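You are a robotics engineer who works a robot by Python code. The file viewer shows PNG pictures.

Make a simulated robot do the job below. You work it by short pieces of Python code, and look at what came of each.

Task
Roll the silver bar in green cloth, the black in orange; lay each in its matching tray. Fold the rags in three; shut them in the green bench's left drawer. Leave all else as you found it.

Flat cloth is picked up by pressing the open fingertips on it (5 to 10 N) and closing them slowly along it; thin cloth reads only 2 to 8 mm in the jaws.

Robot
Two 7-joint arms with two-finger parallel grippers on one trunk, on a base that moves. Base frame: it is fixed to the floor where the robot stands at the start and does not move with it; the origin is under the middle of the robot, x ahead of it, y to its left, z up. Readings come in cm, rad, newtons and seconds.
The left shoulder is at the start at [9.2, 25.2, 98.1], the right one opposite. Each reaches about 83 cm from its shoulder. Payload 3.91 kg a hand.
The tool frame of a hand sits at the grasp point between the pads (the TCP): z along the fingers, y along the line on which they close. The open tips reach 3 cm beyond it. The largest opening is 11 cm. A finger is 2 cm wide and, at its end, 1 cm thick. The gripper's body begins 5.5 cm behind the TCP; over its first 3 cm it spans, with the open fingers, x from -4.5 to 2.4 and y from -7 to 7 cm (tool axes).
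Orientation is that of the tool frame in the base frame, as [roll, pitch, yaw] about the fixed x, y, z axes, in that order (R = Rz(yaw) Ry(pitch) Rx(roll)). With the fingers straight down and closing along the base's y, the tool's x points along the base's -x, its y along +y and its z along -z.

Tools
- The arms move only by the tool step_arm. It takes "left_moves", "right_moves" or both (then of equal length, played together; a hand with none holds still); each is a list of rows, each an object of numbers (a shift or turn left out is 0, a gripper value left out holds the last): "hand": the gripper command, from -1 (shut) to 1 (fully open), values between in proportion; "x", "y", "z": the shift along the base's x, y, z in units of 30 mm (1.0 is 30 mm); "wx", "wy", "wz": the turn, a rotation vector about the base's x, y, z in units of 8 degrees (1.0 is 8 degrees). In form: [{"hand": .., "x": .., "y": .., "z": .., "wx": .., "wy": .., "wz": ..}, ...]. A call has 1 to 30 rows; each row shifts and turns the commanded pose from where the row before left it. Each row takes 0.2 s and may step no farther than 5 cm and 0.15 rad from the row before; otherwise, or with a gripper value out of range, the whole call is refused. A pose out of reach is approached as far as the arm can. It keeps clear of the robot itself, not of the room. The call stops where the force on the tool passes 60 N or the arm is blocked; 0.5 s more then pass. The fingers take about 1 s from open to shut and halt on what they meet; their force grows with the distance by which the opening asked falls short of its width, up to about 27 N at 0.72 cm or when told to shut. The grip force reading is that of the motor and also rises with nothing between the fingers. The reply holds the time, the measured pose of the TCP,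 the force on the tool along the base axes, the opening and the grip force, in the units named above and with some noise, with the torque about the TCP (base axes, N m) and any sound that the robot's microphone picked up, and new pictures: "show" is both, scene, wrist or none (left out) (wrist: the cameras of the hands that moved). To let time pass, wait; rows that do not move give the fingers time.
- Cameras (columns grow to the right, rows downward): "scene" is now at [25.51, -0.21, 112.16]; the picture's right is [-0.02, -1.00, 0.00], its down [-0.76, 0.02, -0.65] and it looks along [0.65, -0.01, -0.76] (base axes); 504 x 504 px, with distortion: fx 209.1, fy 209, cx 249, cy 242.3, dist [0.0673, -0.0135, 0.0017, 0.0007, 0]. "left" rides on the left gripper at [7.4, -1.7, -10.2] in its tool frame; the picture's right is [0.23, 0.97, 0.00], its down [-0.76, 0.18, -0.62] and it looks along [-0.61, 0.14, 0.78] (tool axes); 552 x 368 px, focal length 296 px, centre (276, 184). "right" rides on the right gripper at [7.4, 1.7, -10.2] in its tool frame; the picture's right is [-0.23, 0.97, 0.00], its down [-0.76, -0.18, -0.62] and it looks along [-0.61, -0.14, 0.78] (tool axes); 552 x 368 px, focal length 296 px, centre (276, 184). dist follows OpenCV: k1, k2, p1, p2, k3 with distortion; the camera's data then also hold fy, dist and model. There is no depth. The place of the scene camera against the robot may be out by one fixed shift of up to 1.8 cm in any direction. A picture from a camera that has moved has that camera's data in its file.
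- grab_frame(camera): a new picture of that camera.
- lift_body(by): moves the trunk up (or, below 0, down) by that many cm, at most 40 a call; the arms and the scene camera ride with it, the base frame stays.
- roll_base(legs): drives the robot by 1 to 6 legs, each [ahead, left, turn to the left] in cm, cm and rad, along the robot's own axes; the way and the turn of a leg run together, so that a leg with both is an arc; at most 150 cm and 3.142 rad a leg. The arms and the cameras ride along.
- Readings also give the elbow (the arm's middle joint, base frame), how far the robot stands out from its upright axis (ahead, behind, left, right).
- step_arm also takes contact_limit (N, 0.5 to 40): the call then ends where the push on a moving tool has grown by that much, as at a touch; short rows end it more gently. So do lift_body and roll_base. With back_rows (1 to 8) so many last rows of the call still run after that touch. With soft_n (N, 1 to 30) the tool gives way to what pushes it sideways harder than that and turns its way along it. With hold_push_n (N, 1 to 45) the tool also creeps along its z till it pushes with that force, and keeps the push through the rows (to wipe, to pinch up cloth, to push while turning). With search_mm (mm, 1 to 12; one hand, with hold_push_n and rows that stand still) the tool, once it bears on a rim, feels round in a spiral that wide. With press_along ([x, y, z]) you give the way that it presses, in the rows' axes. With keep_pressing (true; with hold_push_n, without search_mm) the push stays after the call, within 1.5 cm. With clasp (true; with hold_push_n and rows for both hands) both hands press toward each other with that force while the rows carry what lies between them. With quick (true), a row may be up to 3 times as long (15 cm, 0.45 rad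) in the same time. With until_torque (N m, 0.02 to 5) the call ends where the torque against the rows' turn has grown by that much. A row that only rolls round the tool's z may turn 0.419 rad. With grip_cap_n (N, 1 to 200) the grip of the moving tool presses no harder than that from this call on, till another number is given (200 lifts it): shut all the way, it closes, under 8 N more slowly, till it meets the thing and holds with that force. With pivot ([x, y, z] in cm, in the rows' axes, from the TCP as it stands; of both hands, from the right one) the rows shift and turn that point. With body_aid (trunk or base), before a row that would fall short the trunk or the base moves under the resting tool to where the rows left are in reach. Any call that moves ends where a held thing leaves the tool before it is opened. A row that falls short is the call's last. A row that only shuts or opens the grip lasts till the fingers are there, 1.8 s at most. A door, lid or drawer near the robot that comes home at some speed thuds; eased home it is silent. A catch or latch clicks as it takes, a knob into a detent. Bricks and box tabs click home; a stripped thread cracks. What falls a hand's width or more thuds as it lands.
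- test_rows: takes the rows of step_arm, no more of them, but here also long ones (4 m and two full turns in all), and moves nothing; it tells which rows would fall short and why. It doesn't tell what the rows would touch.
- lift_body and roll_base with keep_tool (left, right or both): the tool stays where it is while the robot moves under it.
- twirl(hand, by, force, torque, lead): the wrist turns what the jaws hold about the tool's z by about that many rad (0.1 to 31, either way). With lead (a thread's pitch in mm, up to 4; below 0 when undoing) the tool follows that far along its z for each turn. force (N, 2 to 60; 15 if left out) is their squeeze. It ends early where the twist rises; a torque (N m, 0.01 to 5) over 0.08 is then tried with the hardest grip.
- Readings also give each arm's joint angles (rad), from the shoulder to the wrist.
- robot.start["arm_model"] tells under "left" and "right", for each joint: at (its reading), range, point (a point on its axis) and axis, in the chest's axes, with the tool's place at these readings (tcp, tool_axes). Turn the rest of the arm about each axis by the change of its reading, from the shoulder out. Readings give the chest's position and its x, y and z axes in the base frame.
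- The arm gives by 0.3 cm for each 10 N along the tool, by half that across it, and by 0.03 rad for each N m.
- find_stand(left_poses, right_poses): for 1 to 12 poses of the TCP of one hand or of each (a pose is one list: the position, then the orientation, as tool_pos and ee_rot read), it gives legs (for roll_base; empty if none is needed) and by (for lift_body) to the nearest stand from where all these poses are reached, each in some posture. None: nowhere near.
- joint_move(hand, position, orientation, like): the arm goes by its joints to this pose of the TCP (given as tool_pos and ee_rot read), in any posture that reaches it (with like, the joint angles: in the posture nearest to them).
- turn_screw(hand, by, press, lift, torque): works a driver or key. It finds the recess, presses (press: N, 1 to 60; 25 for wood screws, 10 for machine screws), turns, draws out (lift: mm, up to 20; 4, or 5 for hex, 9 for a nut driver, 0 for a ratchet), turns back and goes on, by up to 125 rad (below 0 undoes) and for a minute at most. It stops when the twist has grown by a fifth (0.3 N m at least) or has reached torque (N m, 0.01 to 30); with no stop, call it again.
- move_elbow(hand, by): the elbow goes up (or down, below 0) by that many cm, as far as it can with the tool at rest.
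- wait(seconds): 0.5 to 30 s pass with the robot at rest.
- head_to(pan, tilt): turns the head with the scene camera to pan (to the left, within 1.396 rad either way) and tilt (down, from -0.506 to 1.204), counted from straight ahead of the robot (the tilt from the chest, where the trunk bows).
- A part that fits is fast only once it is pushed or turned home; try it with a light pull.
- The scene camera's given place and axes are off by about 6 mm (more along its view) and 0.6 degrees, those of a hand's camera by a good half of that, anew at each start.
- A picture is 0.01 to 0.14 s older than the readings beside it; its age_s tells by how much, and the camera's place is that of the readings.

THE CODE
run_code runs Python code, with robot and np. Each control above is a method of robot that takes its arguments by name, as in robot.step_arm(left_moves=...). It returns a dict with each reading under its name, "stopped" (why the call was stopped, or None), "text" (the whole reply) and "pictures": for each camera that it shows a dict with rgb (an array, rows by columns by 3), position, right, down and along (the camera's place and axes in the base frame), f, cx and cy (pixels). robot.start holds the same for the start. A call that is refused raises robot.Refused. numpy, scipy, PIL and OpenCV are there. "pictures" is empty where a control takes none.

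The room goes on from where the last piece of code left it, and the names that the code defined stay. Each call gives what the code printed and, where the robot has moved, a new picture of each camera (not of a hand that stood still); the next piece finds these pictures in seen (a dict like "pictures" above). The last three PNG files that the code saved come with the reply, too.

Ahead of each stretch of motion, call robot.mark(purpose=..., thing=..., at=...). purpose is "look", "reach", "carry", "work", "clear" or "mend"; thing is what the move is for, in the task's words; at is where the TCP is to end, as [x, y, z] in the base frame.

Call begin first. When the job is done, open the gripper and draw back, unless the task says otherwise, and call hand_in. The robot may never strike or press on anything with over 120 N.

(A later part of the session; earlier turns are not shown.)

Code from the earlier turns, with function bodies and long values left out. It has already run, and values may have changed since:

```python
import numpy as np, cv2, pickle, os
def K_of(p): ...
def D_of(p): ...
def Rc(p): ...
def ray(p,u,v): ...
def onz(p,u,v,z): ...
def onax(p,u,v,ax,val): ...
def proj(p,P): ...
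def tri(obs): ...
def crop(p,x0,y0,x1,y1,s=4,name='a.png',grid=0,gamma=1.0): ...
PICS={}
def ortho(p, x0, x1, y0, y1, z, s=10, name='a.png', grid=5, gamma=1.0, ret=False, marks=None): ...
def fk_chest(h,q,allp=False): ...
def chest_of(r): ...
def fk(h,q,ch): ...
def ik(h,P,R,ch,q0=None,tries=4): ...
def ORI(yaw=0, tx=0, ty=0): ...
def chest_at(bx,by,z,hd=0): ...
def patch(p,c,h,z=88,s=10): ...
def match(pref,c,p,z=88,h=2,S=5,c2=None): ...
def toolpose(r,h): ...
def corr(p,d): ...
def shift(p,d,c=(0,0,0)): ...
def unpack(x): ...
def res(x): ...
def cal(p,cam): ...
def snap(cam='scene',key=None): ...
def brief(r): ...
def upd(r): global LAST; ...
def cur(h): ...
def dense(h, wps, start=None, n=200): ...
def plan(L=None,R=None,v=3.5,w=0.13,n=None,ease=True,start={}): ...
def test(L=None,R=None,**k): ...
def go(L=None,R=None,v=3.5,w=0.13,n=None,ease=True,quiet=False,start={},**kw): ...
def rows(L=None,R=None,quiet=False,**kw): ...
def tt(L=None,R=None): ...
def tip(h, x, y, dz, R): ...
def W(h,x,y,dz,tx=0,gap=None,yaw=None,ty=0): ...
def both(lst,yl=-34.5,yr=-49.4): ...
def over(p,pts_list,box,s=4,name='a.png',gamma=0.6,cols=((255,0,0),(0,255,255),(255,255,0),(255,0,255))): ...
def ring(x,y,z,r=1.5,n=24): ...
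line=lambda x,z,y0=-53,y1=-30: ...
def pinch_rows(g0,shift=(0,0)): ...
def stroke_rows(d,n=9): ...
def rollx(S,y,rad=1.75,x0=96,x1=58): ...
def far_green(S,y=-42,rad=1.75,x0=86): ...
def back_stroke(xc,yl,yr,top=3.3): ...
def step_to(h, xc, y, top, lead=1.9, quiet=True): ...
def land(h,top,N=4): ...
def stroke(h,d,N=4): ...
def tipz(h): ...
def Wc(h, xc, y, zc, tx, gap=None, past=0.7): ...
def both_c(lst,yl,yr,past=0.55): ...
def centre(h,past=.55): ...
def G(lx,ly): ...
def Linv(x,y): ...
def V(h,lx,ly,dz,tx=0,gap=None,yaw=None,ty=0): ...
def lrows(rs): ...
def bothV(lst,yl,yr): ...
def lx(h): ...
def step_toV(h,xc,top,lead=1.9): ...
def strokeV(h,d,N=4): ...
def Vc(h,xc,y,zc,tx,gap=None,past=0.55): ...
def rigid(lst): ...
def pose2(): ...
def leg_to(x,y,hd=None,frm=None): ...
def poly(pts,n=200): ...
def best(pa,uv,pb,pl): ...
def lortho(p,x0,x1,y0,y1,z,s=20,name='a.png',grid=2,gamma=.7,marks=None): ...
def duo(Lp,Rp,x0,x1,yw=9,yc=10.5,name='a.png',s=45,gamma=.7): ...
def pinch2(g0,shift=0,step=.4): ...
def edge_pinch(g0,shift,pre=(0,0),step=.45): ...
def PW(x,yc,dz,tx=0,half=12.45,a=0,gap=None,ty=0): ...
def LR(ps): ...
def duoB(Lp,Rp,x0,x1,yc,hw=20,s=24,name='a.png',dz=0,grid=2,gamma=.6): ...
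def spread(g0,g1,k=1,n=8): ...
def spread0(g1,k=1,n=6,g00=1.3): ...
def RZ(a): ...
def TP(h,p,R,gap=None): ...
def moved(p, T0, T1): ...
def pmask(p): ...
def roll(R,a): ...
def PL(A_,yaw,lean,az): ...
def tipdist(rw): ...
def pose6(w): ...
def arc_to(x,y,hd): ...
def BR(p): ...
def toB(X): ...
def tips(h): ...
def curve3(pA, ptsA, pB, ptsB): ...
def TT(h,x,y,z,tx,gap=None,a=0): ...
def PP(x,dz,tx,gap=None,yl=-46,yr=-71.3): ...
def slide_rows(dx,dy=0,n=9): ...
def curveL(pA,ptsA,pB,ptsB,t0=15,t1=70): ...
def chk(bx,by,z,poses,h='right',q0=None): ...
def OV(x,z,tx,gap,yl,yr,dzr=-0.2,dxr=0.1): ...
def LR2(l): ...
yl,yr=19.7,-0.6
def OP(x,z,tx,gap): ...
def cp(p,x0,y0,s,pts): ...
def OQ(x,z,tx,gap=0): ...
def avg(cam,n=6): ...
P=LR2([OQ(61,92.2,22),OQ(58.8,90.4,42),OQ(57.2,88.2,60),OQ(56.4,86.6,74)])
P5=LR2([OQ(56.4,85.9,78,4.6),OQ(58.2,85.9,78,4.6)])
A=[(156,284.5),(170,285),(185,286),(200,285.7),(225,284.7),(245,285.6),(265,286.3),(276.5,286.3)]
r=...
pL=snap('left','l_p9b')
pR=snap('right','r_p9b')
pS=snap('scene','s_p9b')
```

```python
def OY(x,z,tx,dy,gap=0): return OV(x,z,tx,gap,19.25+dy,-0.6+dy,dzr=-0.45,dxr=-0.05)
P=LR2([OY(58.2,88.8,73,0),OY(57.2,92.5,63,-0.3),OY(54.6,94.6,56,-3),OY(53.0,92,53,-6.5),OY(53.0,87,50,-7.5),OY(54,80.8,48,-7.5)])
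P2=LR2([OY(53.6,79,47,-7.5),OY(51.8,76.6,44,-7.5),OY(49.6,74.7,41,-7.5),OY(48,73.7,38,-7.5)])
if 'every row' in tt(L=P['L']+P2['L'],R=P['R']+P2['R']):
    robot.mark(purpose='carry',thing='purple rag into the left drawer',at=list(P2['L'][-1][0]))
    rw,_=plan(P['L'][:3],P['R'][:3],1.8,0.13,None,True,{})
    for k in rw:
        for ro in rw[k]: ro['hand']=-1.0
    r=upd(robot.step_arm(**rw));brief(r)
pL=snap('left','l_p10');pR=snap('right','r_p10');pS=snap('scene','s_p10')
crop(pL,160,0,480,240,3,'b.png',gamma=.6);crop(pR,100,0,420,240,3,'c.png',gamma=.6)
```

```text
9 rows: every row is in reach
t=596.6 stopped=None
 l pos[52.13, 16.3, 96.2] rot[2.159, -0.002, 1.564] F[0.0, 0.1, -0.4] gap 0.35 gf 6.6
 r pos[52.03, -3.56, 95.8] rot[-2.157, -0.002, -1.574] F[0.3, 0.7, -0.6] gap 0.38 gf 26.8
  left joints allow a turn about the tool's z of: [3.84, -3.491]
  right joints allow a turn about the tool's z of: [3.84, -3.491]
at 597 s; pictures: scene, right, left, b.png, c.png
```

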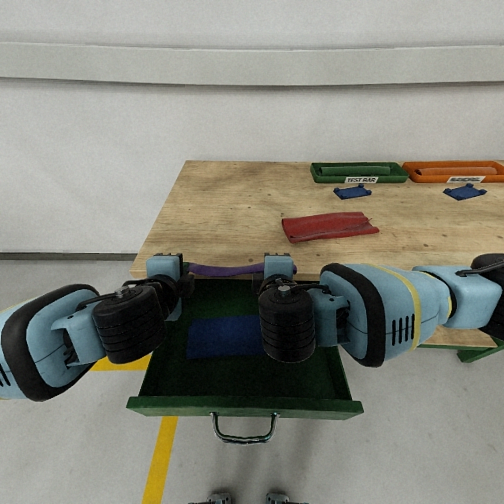

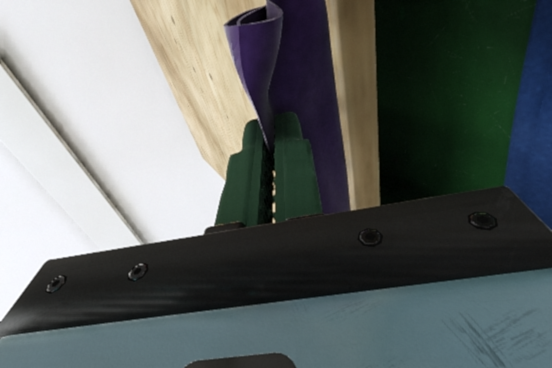

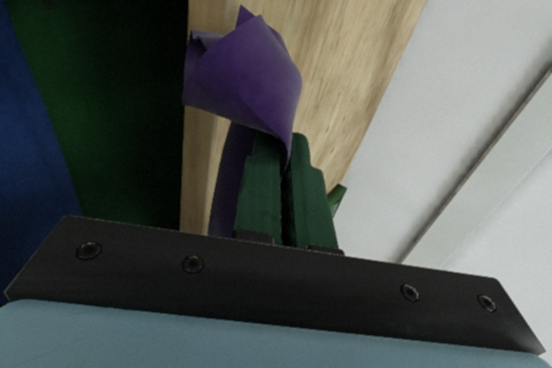

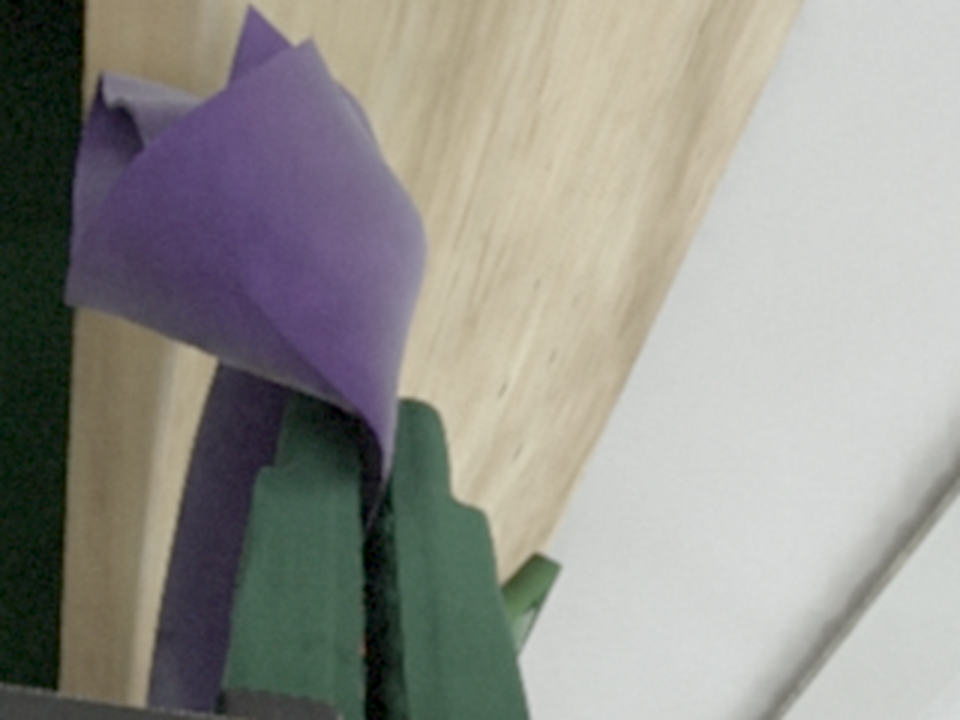

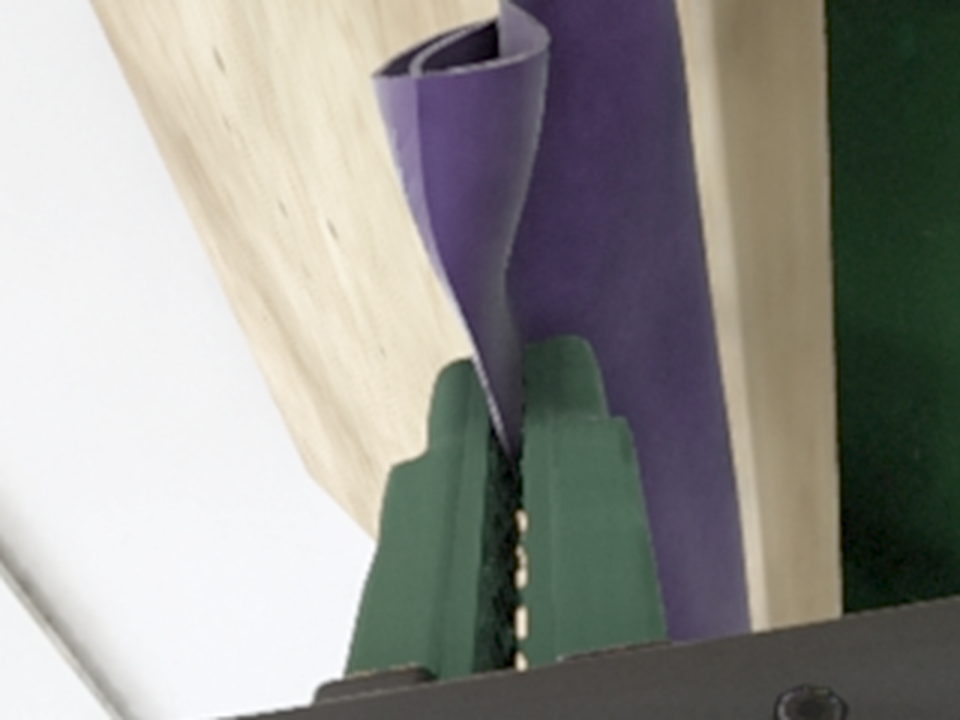

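```python
P0,R0=cur('left');G=P0+R0@np.array([1.0,0,0.0])
print('grip pt',G,'cam',pL['position'])
def onsphere(p,u,v,C,rad):
    d=ray(p,u,v);o=np.array(p['position'])-C;b=o@d;c=o@o-rad**2;D=b*b-c
    return [ (np.array(p['position'])+d*(-b+s*np.sqrt(D))).round(1) for s in(-1,1)] if D>0 else ('miss',np.sqrt(o@o-b*b))
for rad in (4.5,5.2,5.8): print(rad,onsphere(pL,183,100,G,rad))
crop(pS,130,235,310,300,6,'a.png',gamma=.5,grid=10)
```

```text
grip pt [52.14 17.3  96.2 ] cam [ 42.77  23.86 100.3 ]
4.5 [array([49.3, 19.4, 93.5]), array([50.4, 18.7, 92.3])]
5.2 [array([48.1, 20.2, 94.7]), array([51.5, 17.9, 91.1])]
5.8 [array([47.5, 20.6, 95.3]), array([52.2, 17.4, 90.4])]
at 597 s; pictures: a.png
```

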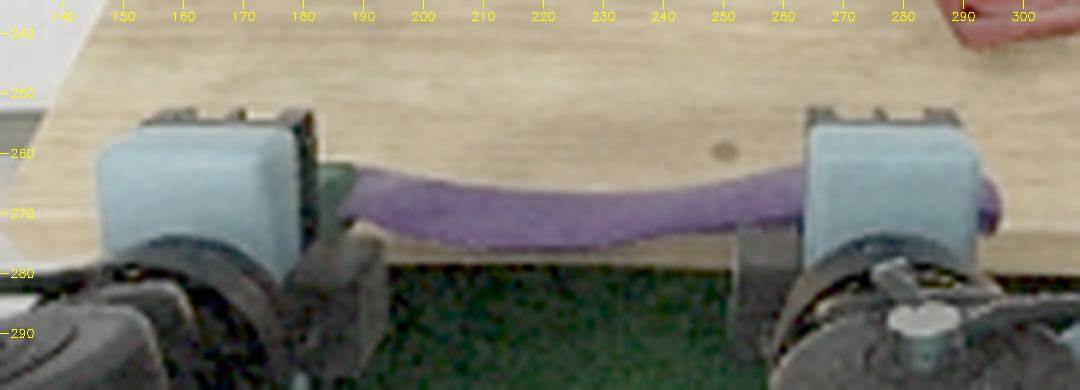

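```python
P=LR2([OY(53.0,92,53,-5),OY(53.0,87,51,-6),OY(53.9,81,49,-6),OY(53.4,79,48,-6),OY(51.2,77.3,46,-6),OY(49,76.2,44,-6.2)])
if 'every row' in tt(**P):
    r=go(**P,v=1.7)
pL=snap('left','l_p11');pR=snap('right','r_p11');pS=snap('scene','s_p11')
crop(pL,100,0,460,240,3,'b.png',gamma=.6);crop(pR,100,0,460,240,3,'c.png',gamma=.6);crop(pS,150,260,350,400,5,'a.png',gamma=.55)
```

```text
5 rows: every row is in reach
t=600.7 stopped=None
 l pos[46.86, 12.97, 78.37] rot[2.376, 0.001, 1.574] F[0.1, -0.2, -0.2] gap 0.35 gf 6.1
 r pos[46.86, -6.85, 77.92] rot[-2.38, 0.005, -1.564] F[0.1, 0.5, -0.3] gap 0.38 gf 26.8
  left joints allow a turn about the tool's z of: [3.84, -3.316]
  right joints allow a turn about the tool's z of: [4.014, -4.014]
at 601 s; pictures: scene, right, left, b.png, c.png, a.png
```

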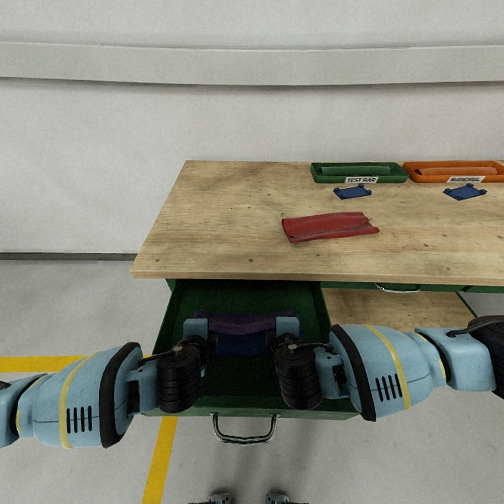

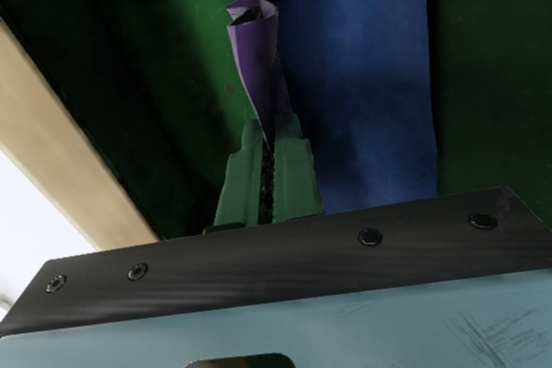

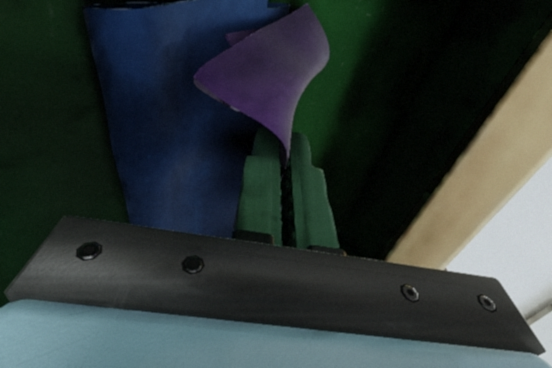

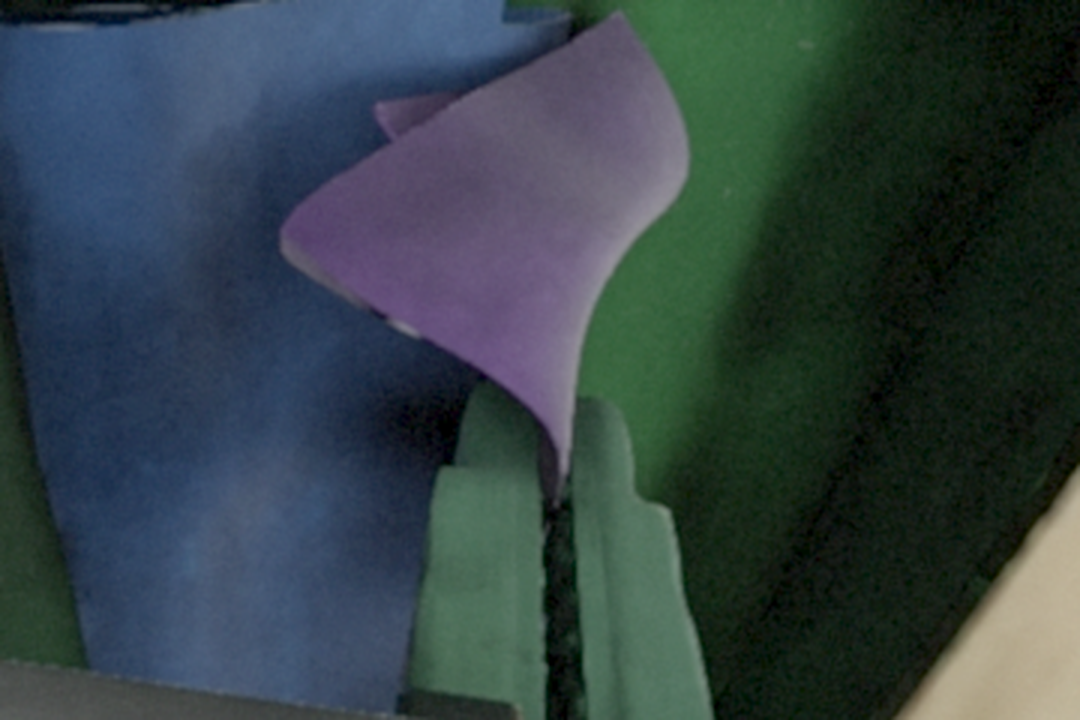

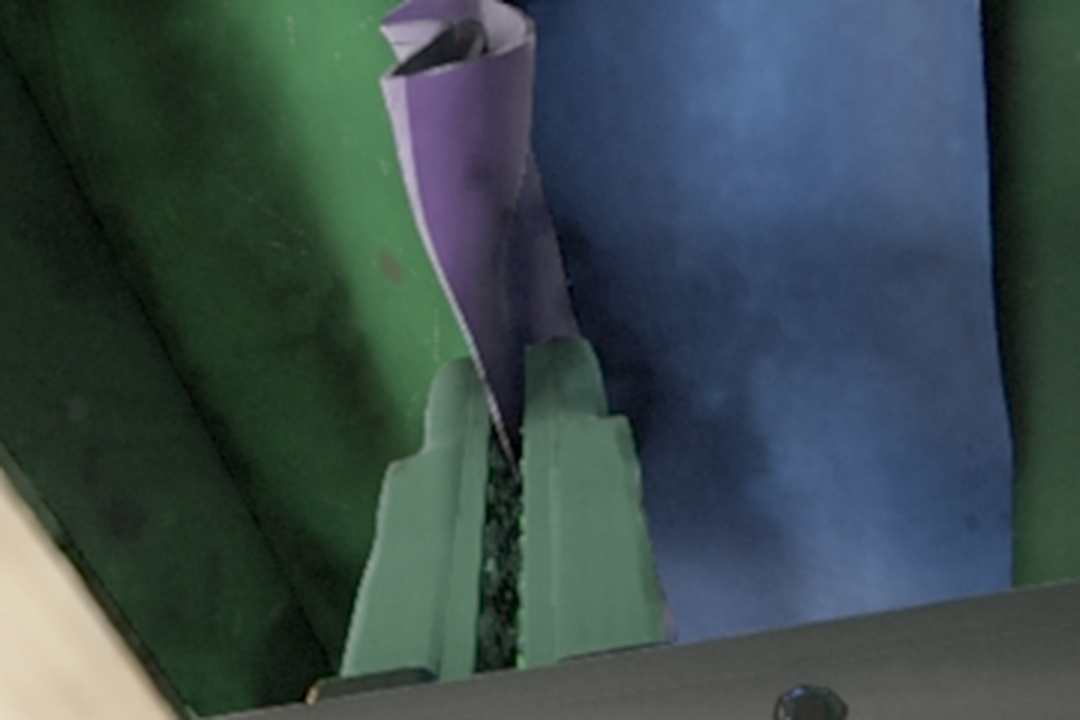

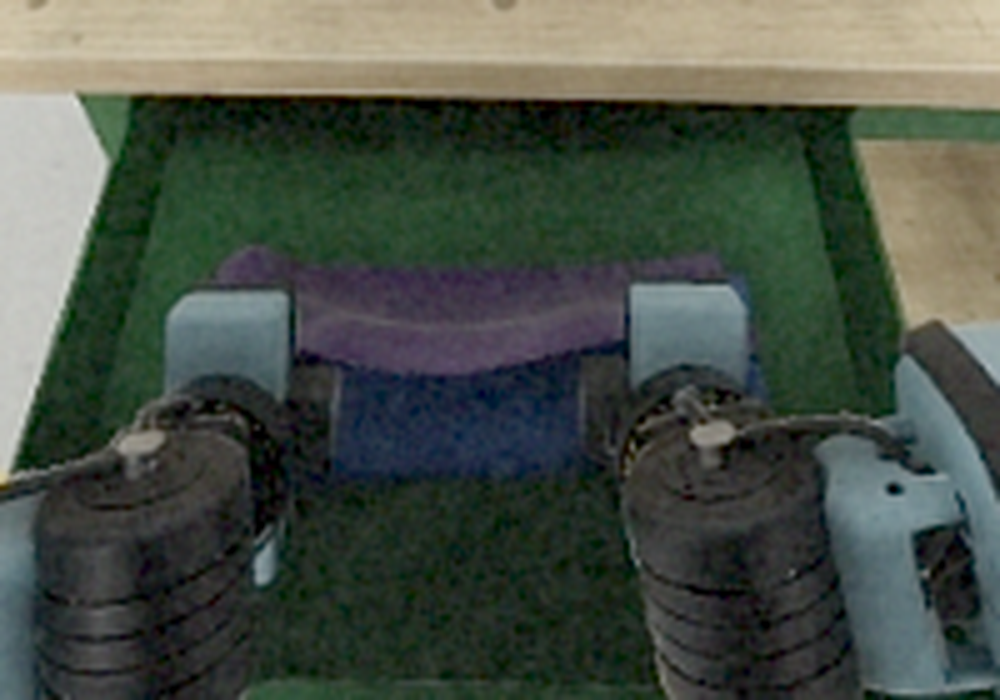

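```python
P=LR2([OY(47.0,75.7,38,-7.2)])
r=go(**P,v=0.8)
pL=snap('left','l_p12');pR=snap('right','r_p12');pS=snap('scene','s_p12')
crop(pL,100,0,460,240,3,'b.png',gamma=.6);crop(pR,100,0,460,240,3,'c.png',gamma=.6);crop(pS,150,260,350,400,5,'a.png',gamma=.55)
```

```text
t=602.3 stopped=None
 l pos[45.16, 12.04, 78.09] rot[2.475, 0.001, 1.573] F[-0.1, 0.3, -0.4] gap 0.35 gf 6.2
 r pos[45.14, -7.77, 77.61] rot[-2.473, -0.005, -1.572] F[0.4, 0.7, -0.5] gap 0.38 gf 26.6
  left joints allow a turn about the tool's z of: [3.84, -3.316]
  right joints allow a turn about the tool's z of: [4.014, -4.014]
at 603 s; pictures: scene, right, left, b.png, c.png, a.png
```

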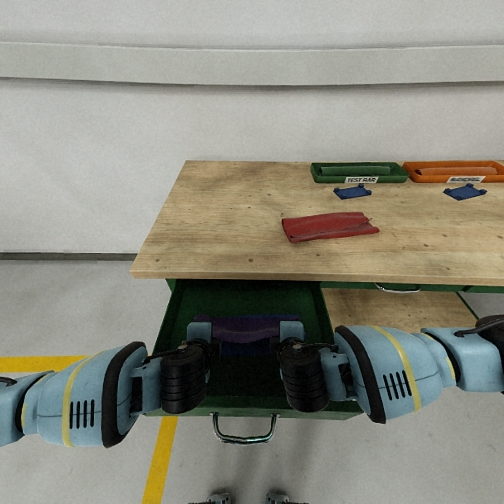

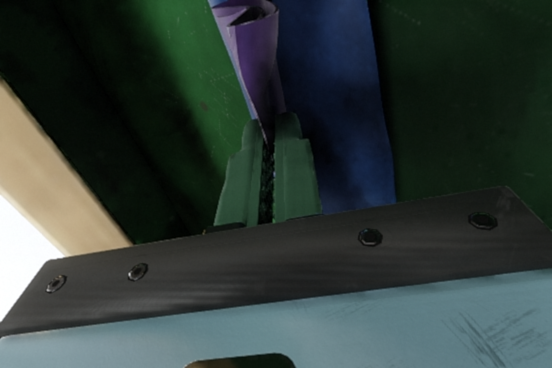

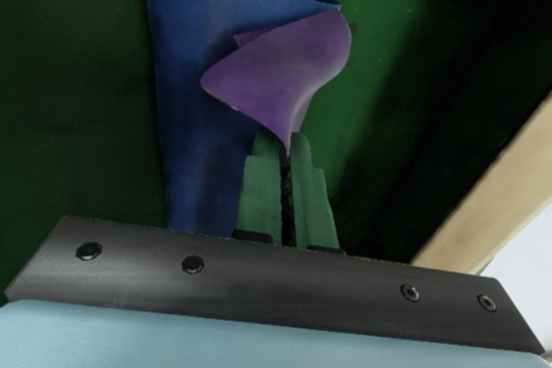

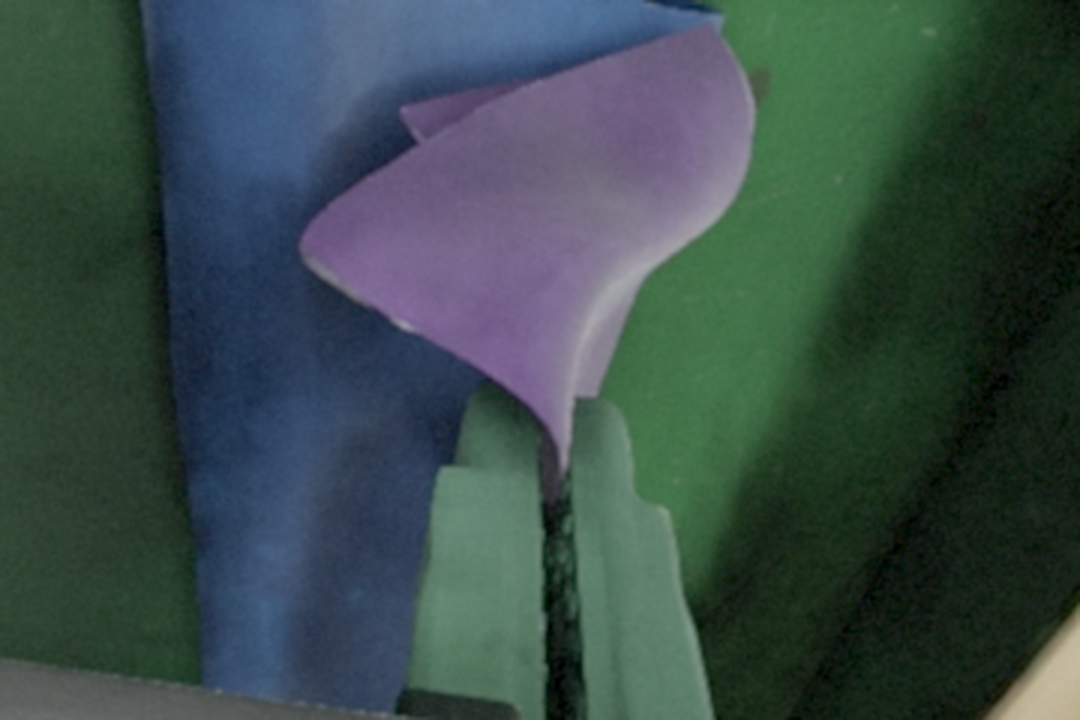

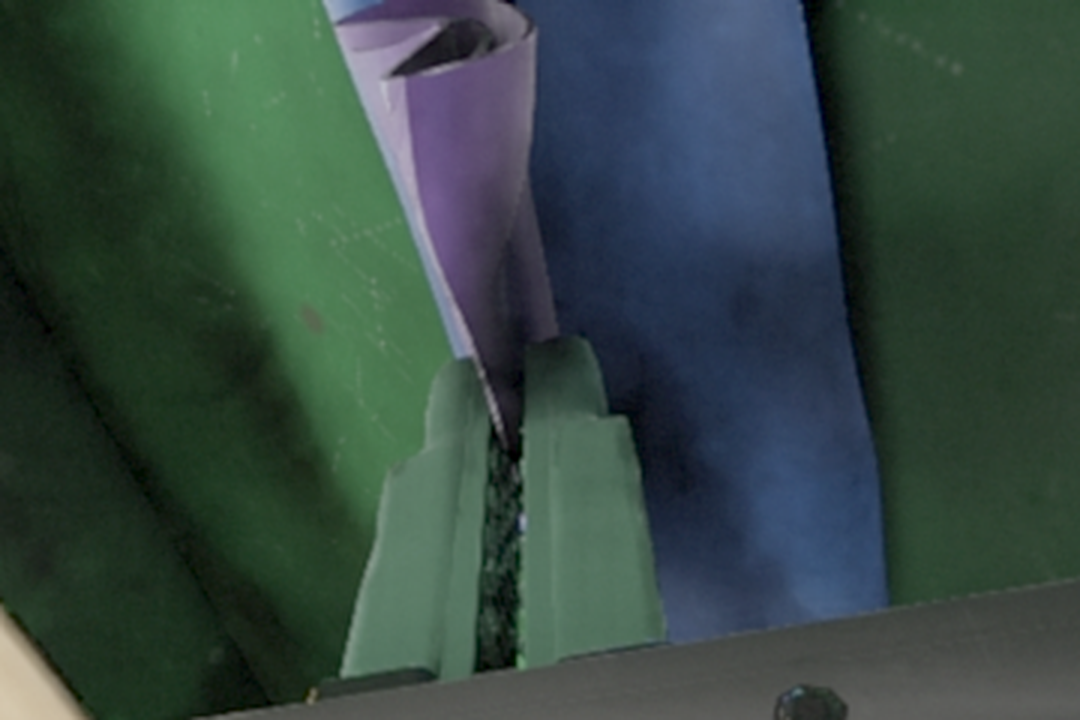

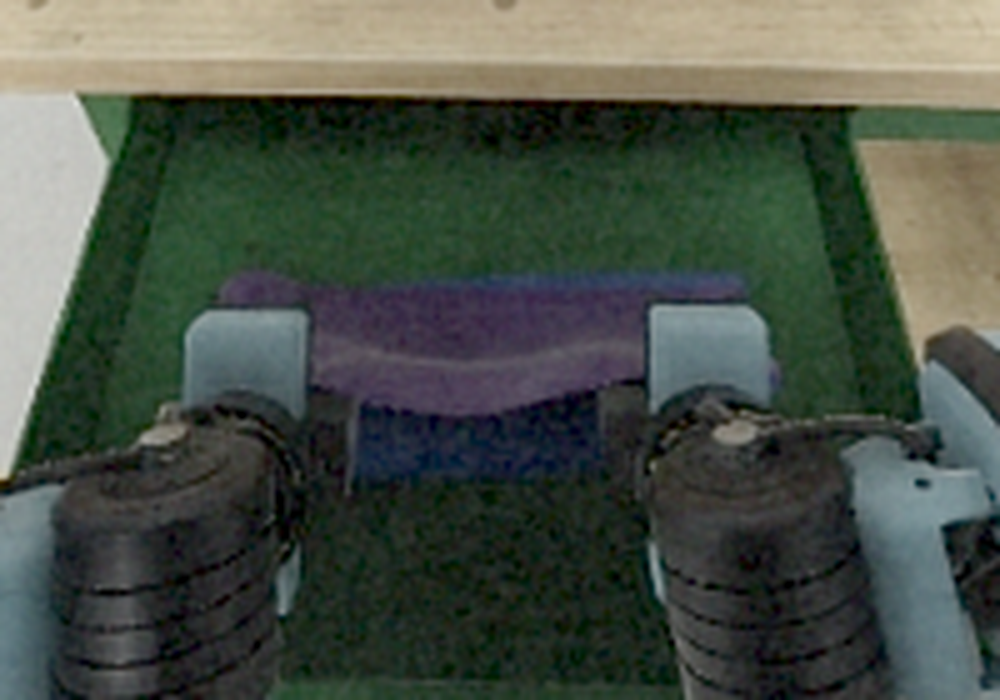

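```python
P=LR2([OY(46.6,73.7,35,-8.0)])
r=go(**P,v=0.7,contact_limit=4)
pL=snap('left','l_p13');pR=snap('right','r_p13');pS=snap('scene','s_p13')
crop(pL,100,0,460,240,3,'b.png',gamma=.6);crop(pR,100,0,460,240,3,'c.png',gamma=.6);crop(pS,150,260,350,400,5,'a.png',gamma=.55)
```

```text
t=604.2 stopped=None
 l pos[44.92, 11.27, 76.08] rot[2.531, 0.0, 1.574] F[0.4, -0.1, 0.2] gap 0.35 gf 6.7
 r pos[44.78, -8.59, 75.68] rot[-2.531, 0.002, -1.574] F[0.0, 0.5, -0.4] gap 0.38 gf 27.0
  left joints allow a turn about the tool's z of: [3.84, -3.142]
  right joints allow a turn about the tool's z of: [4.014, -3.84]
at 604 s; pictures: scene, right, left, b.png, c.png, a.png
```

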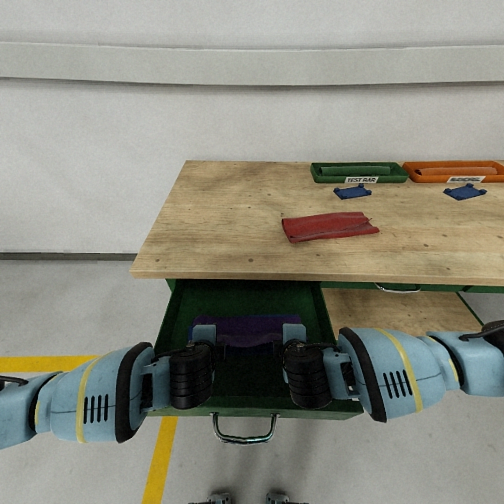

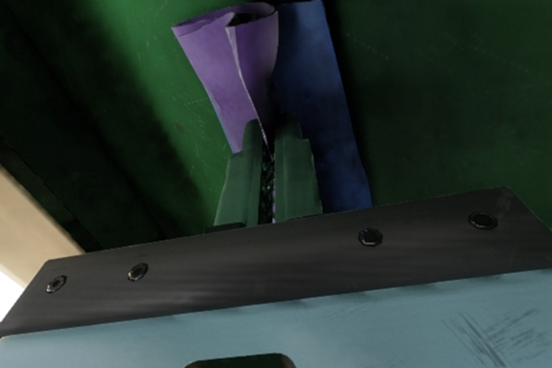

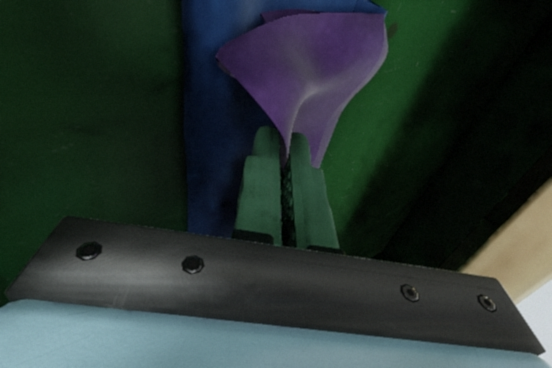

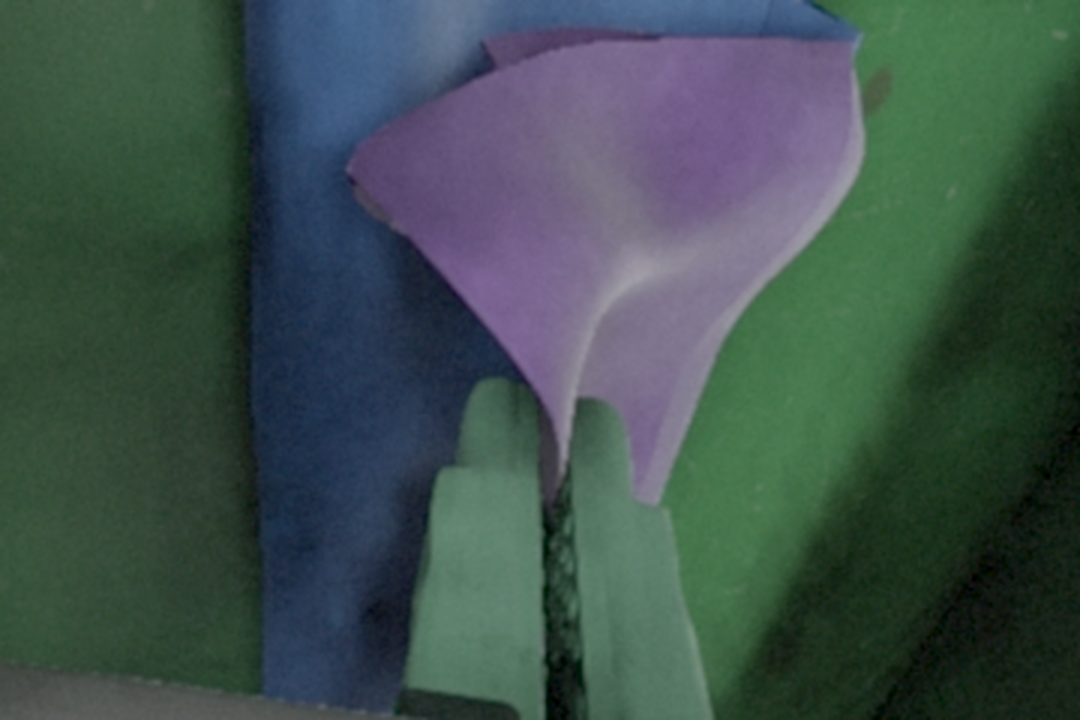

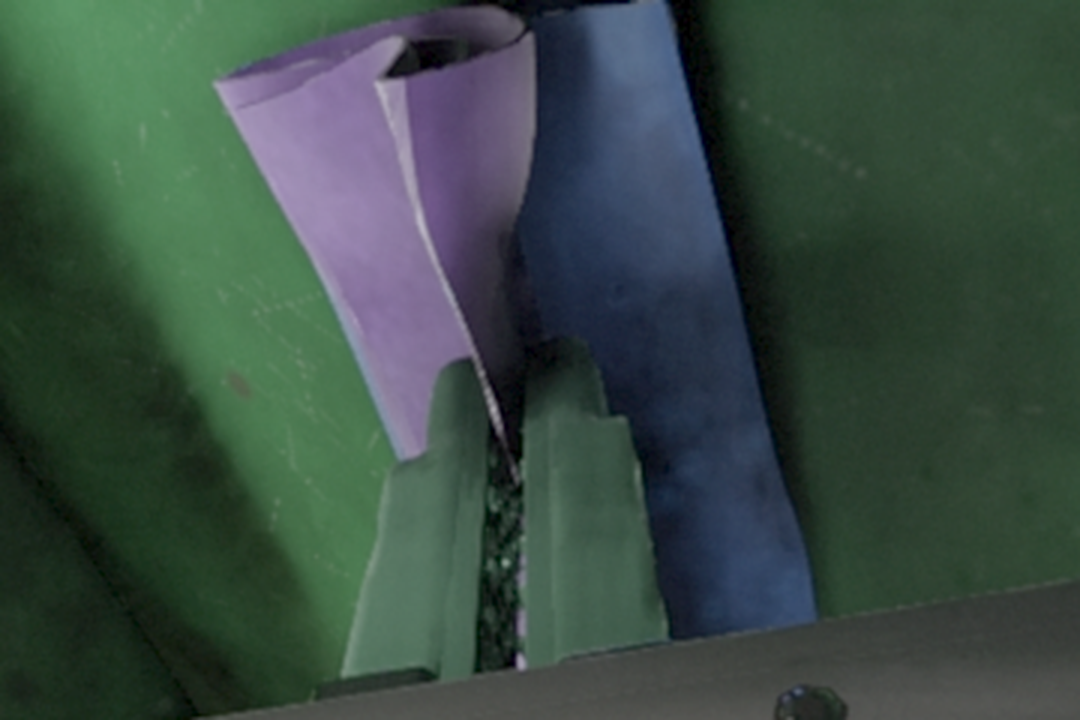

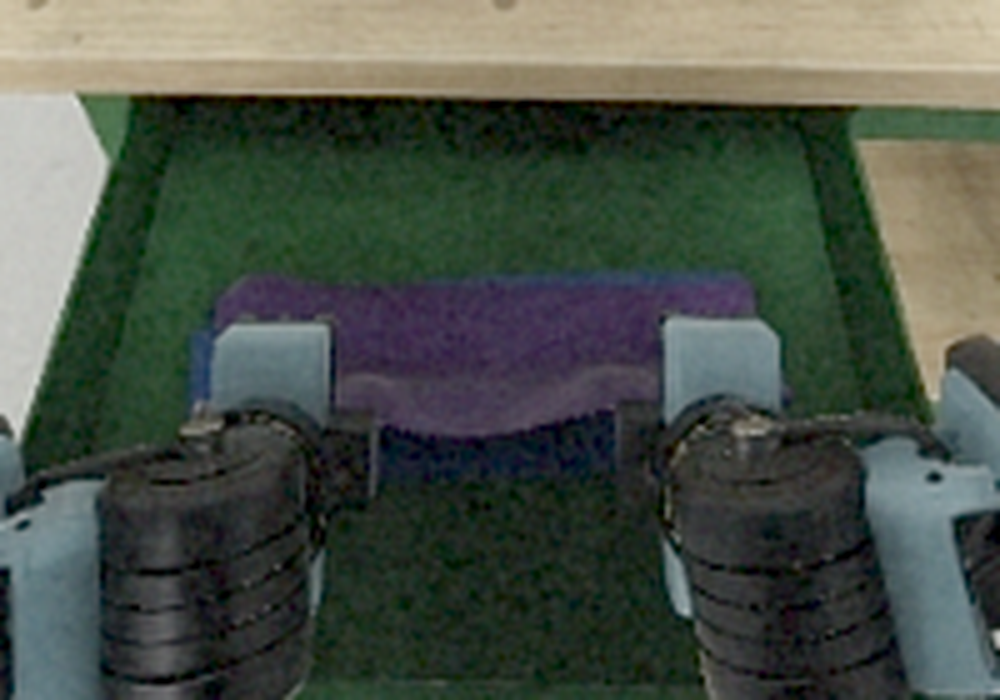

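```python
a,b,c=PICS['l_p11'],PICS['l_p12'],PICS['l_p13']
print(tri([(a,225.5,34.7),(b,233.5,36)]),tri([(b,233.5,36),(c,261,13.7)]))
for p,pts in((a,[(225.5,34.7),(307,4),(194,79)]),(b,[(233.5,36),(337,8),(200,82)]),(c,[(261,13.7),(384,14),(216,57)])):
    print([[onz(p,u,v,z).round(1).tolist() for z in(72.2,73.2)] for u,v in pts])
qL=avg('left');crop(qL,200,0,400,130,6,'b.png',gamma=.5)
crop(PICS['l_p10'],170,0,320,150,7,'c.png',gamma=.5)
```

```text
(array([33.78, 21.67, 90.33]), [array([-10225.5, -10034.7]), array([-10233.5, -10036. ])]) (array([42.24, 17.48, 77.05]), [array([-11.8,  -5.2]), array([13.7,  6.7])])
[[[48.0, 16.9, 72.2], [47.2, 17.2, 73.2]], [[53.3, 18.6, 72.2], [52.0, 18.7, 73.2]], [[46.4, 14.8, 72.2], [45.8, 15.3, 73.2]]]
[[[45.9, 16.0, 72.2], [45.2, 16.3, 73.2]], [[52.4, 17.8, 72.2], [51.2, 18.0, 73.2]], [[44.4, 13.9, 72.2], [43.8, 14.3, 73.2]]]
[[[45.2, 16.7, 72.2], [44.5, 16.9, 73.2]], [[52.8, 17.5, 72.2], [51.4, 17.6, 73.2]], [[43.4, 14.9, 72.2], [42.9, 15.3, 73.2]]]
at 604 s; pictures: b.png, c.png
```

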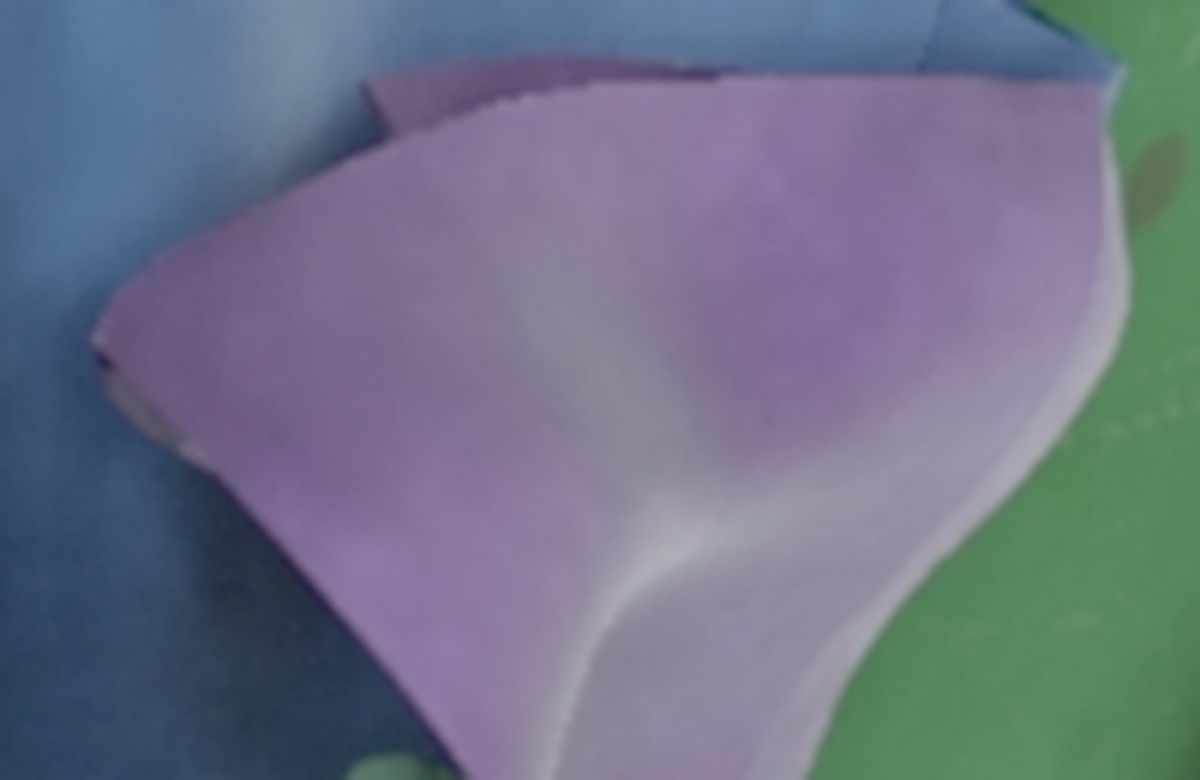

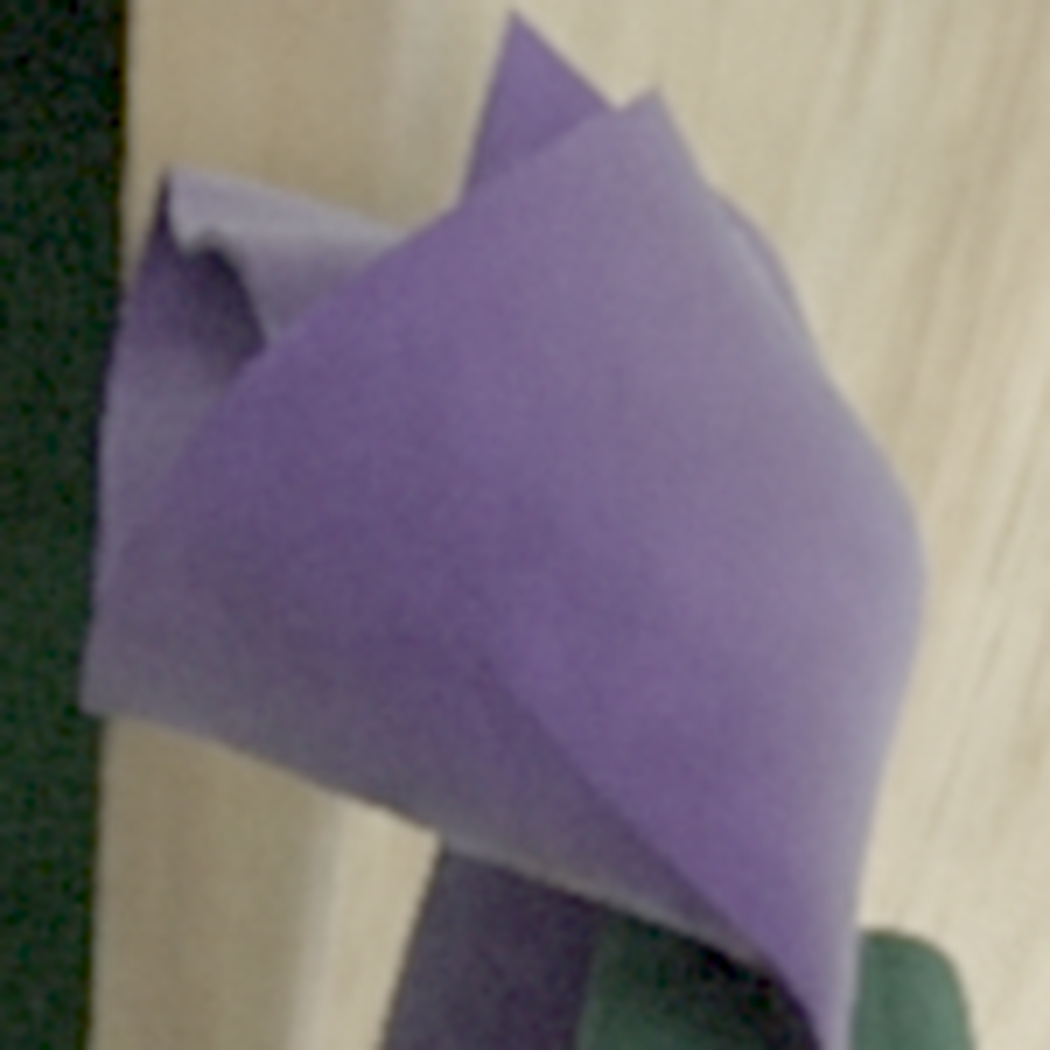

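```python
robot.mark(purpose='clear',thing='purple rag: let go in the drawer',at=[42,11.3,80])
g=[dict(gap=1.5,z=0.2),dict(gap=2.4,z=0.15),dict(gap=2.4)]
r=rows(L=g,R=g,quiet=True)
P=LR2([OY(44.4,74.6,28,-8,2.4),OY(42.9,77.0,21,-8,2.4)])
r=go(**P,v=1.0,contact_limit=6)
pL=snap('left','l_p14');pR=snap('right','r_p14');pS=snap('scene','s_p14')
crop(pL,100,0,460,240,3,'b.png',gamma=.6);crop(pR,100,0,460,240,3,'c.png',gamma=.6);crop(pS,150,260,350,400,5,'a.png',gamma=.55)
```

```text
t=607.6 stopped=None
 l pos[41.82, 11.24, 79.81] rot[2.778, 0.003, 1.571] F[-0.2, 0.1, -0.1] gap 2.35 gf 0.1
 r pos[41.77, -8.66, 79.31] rot[-2.779, 0.0, -1.571] F[0.0, 0.5, -0.3] gap 2.43 gf 0.1
  left joints allow a turn about the tool's z of: [3.84, -3.316]
  right joints allow a turn about the tool's z of: [4.189, -3.84]
at 608 s; pictures: scene, right, left, b.png, c.png, a.png
```

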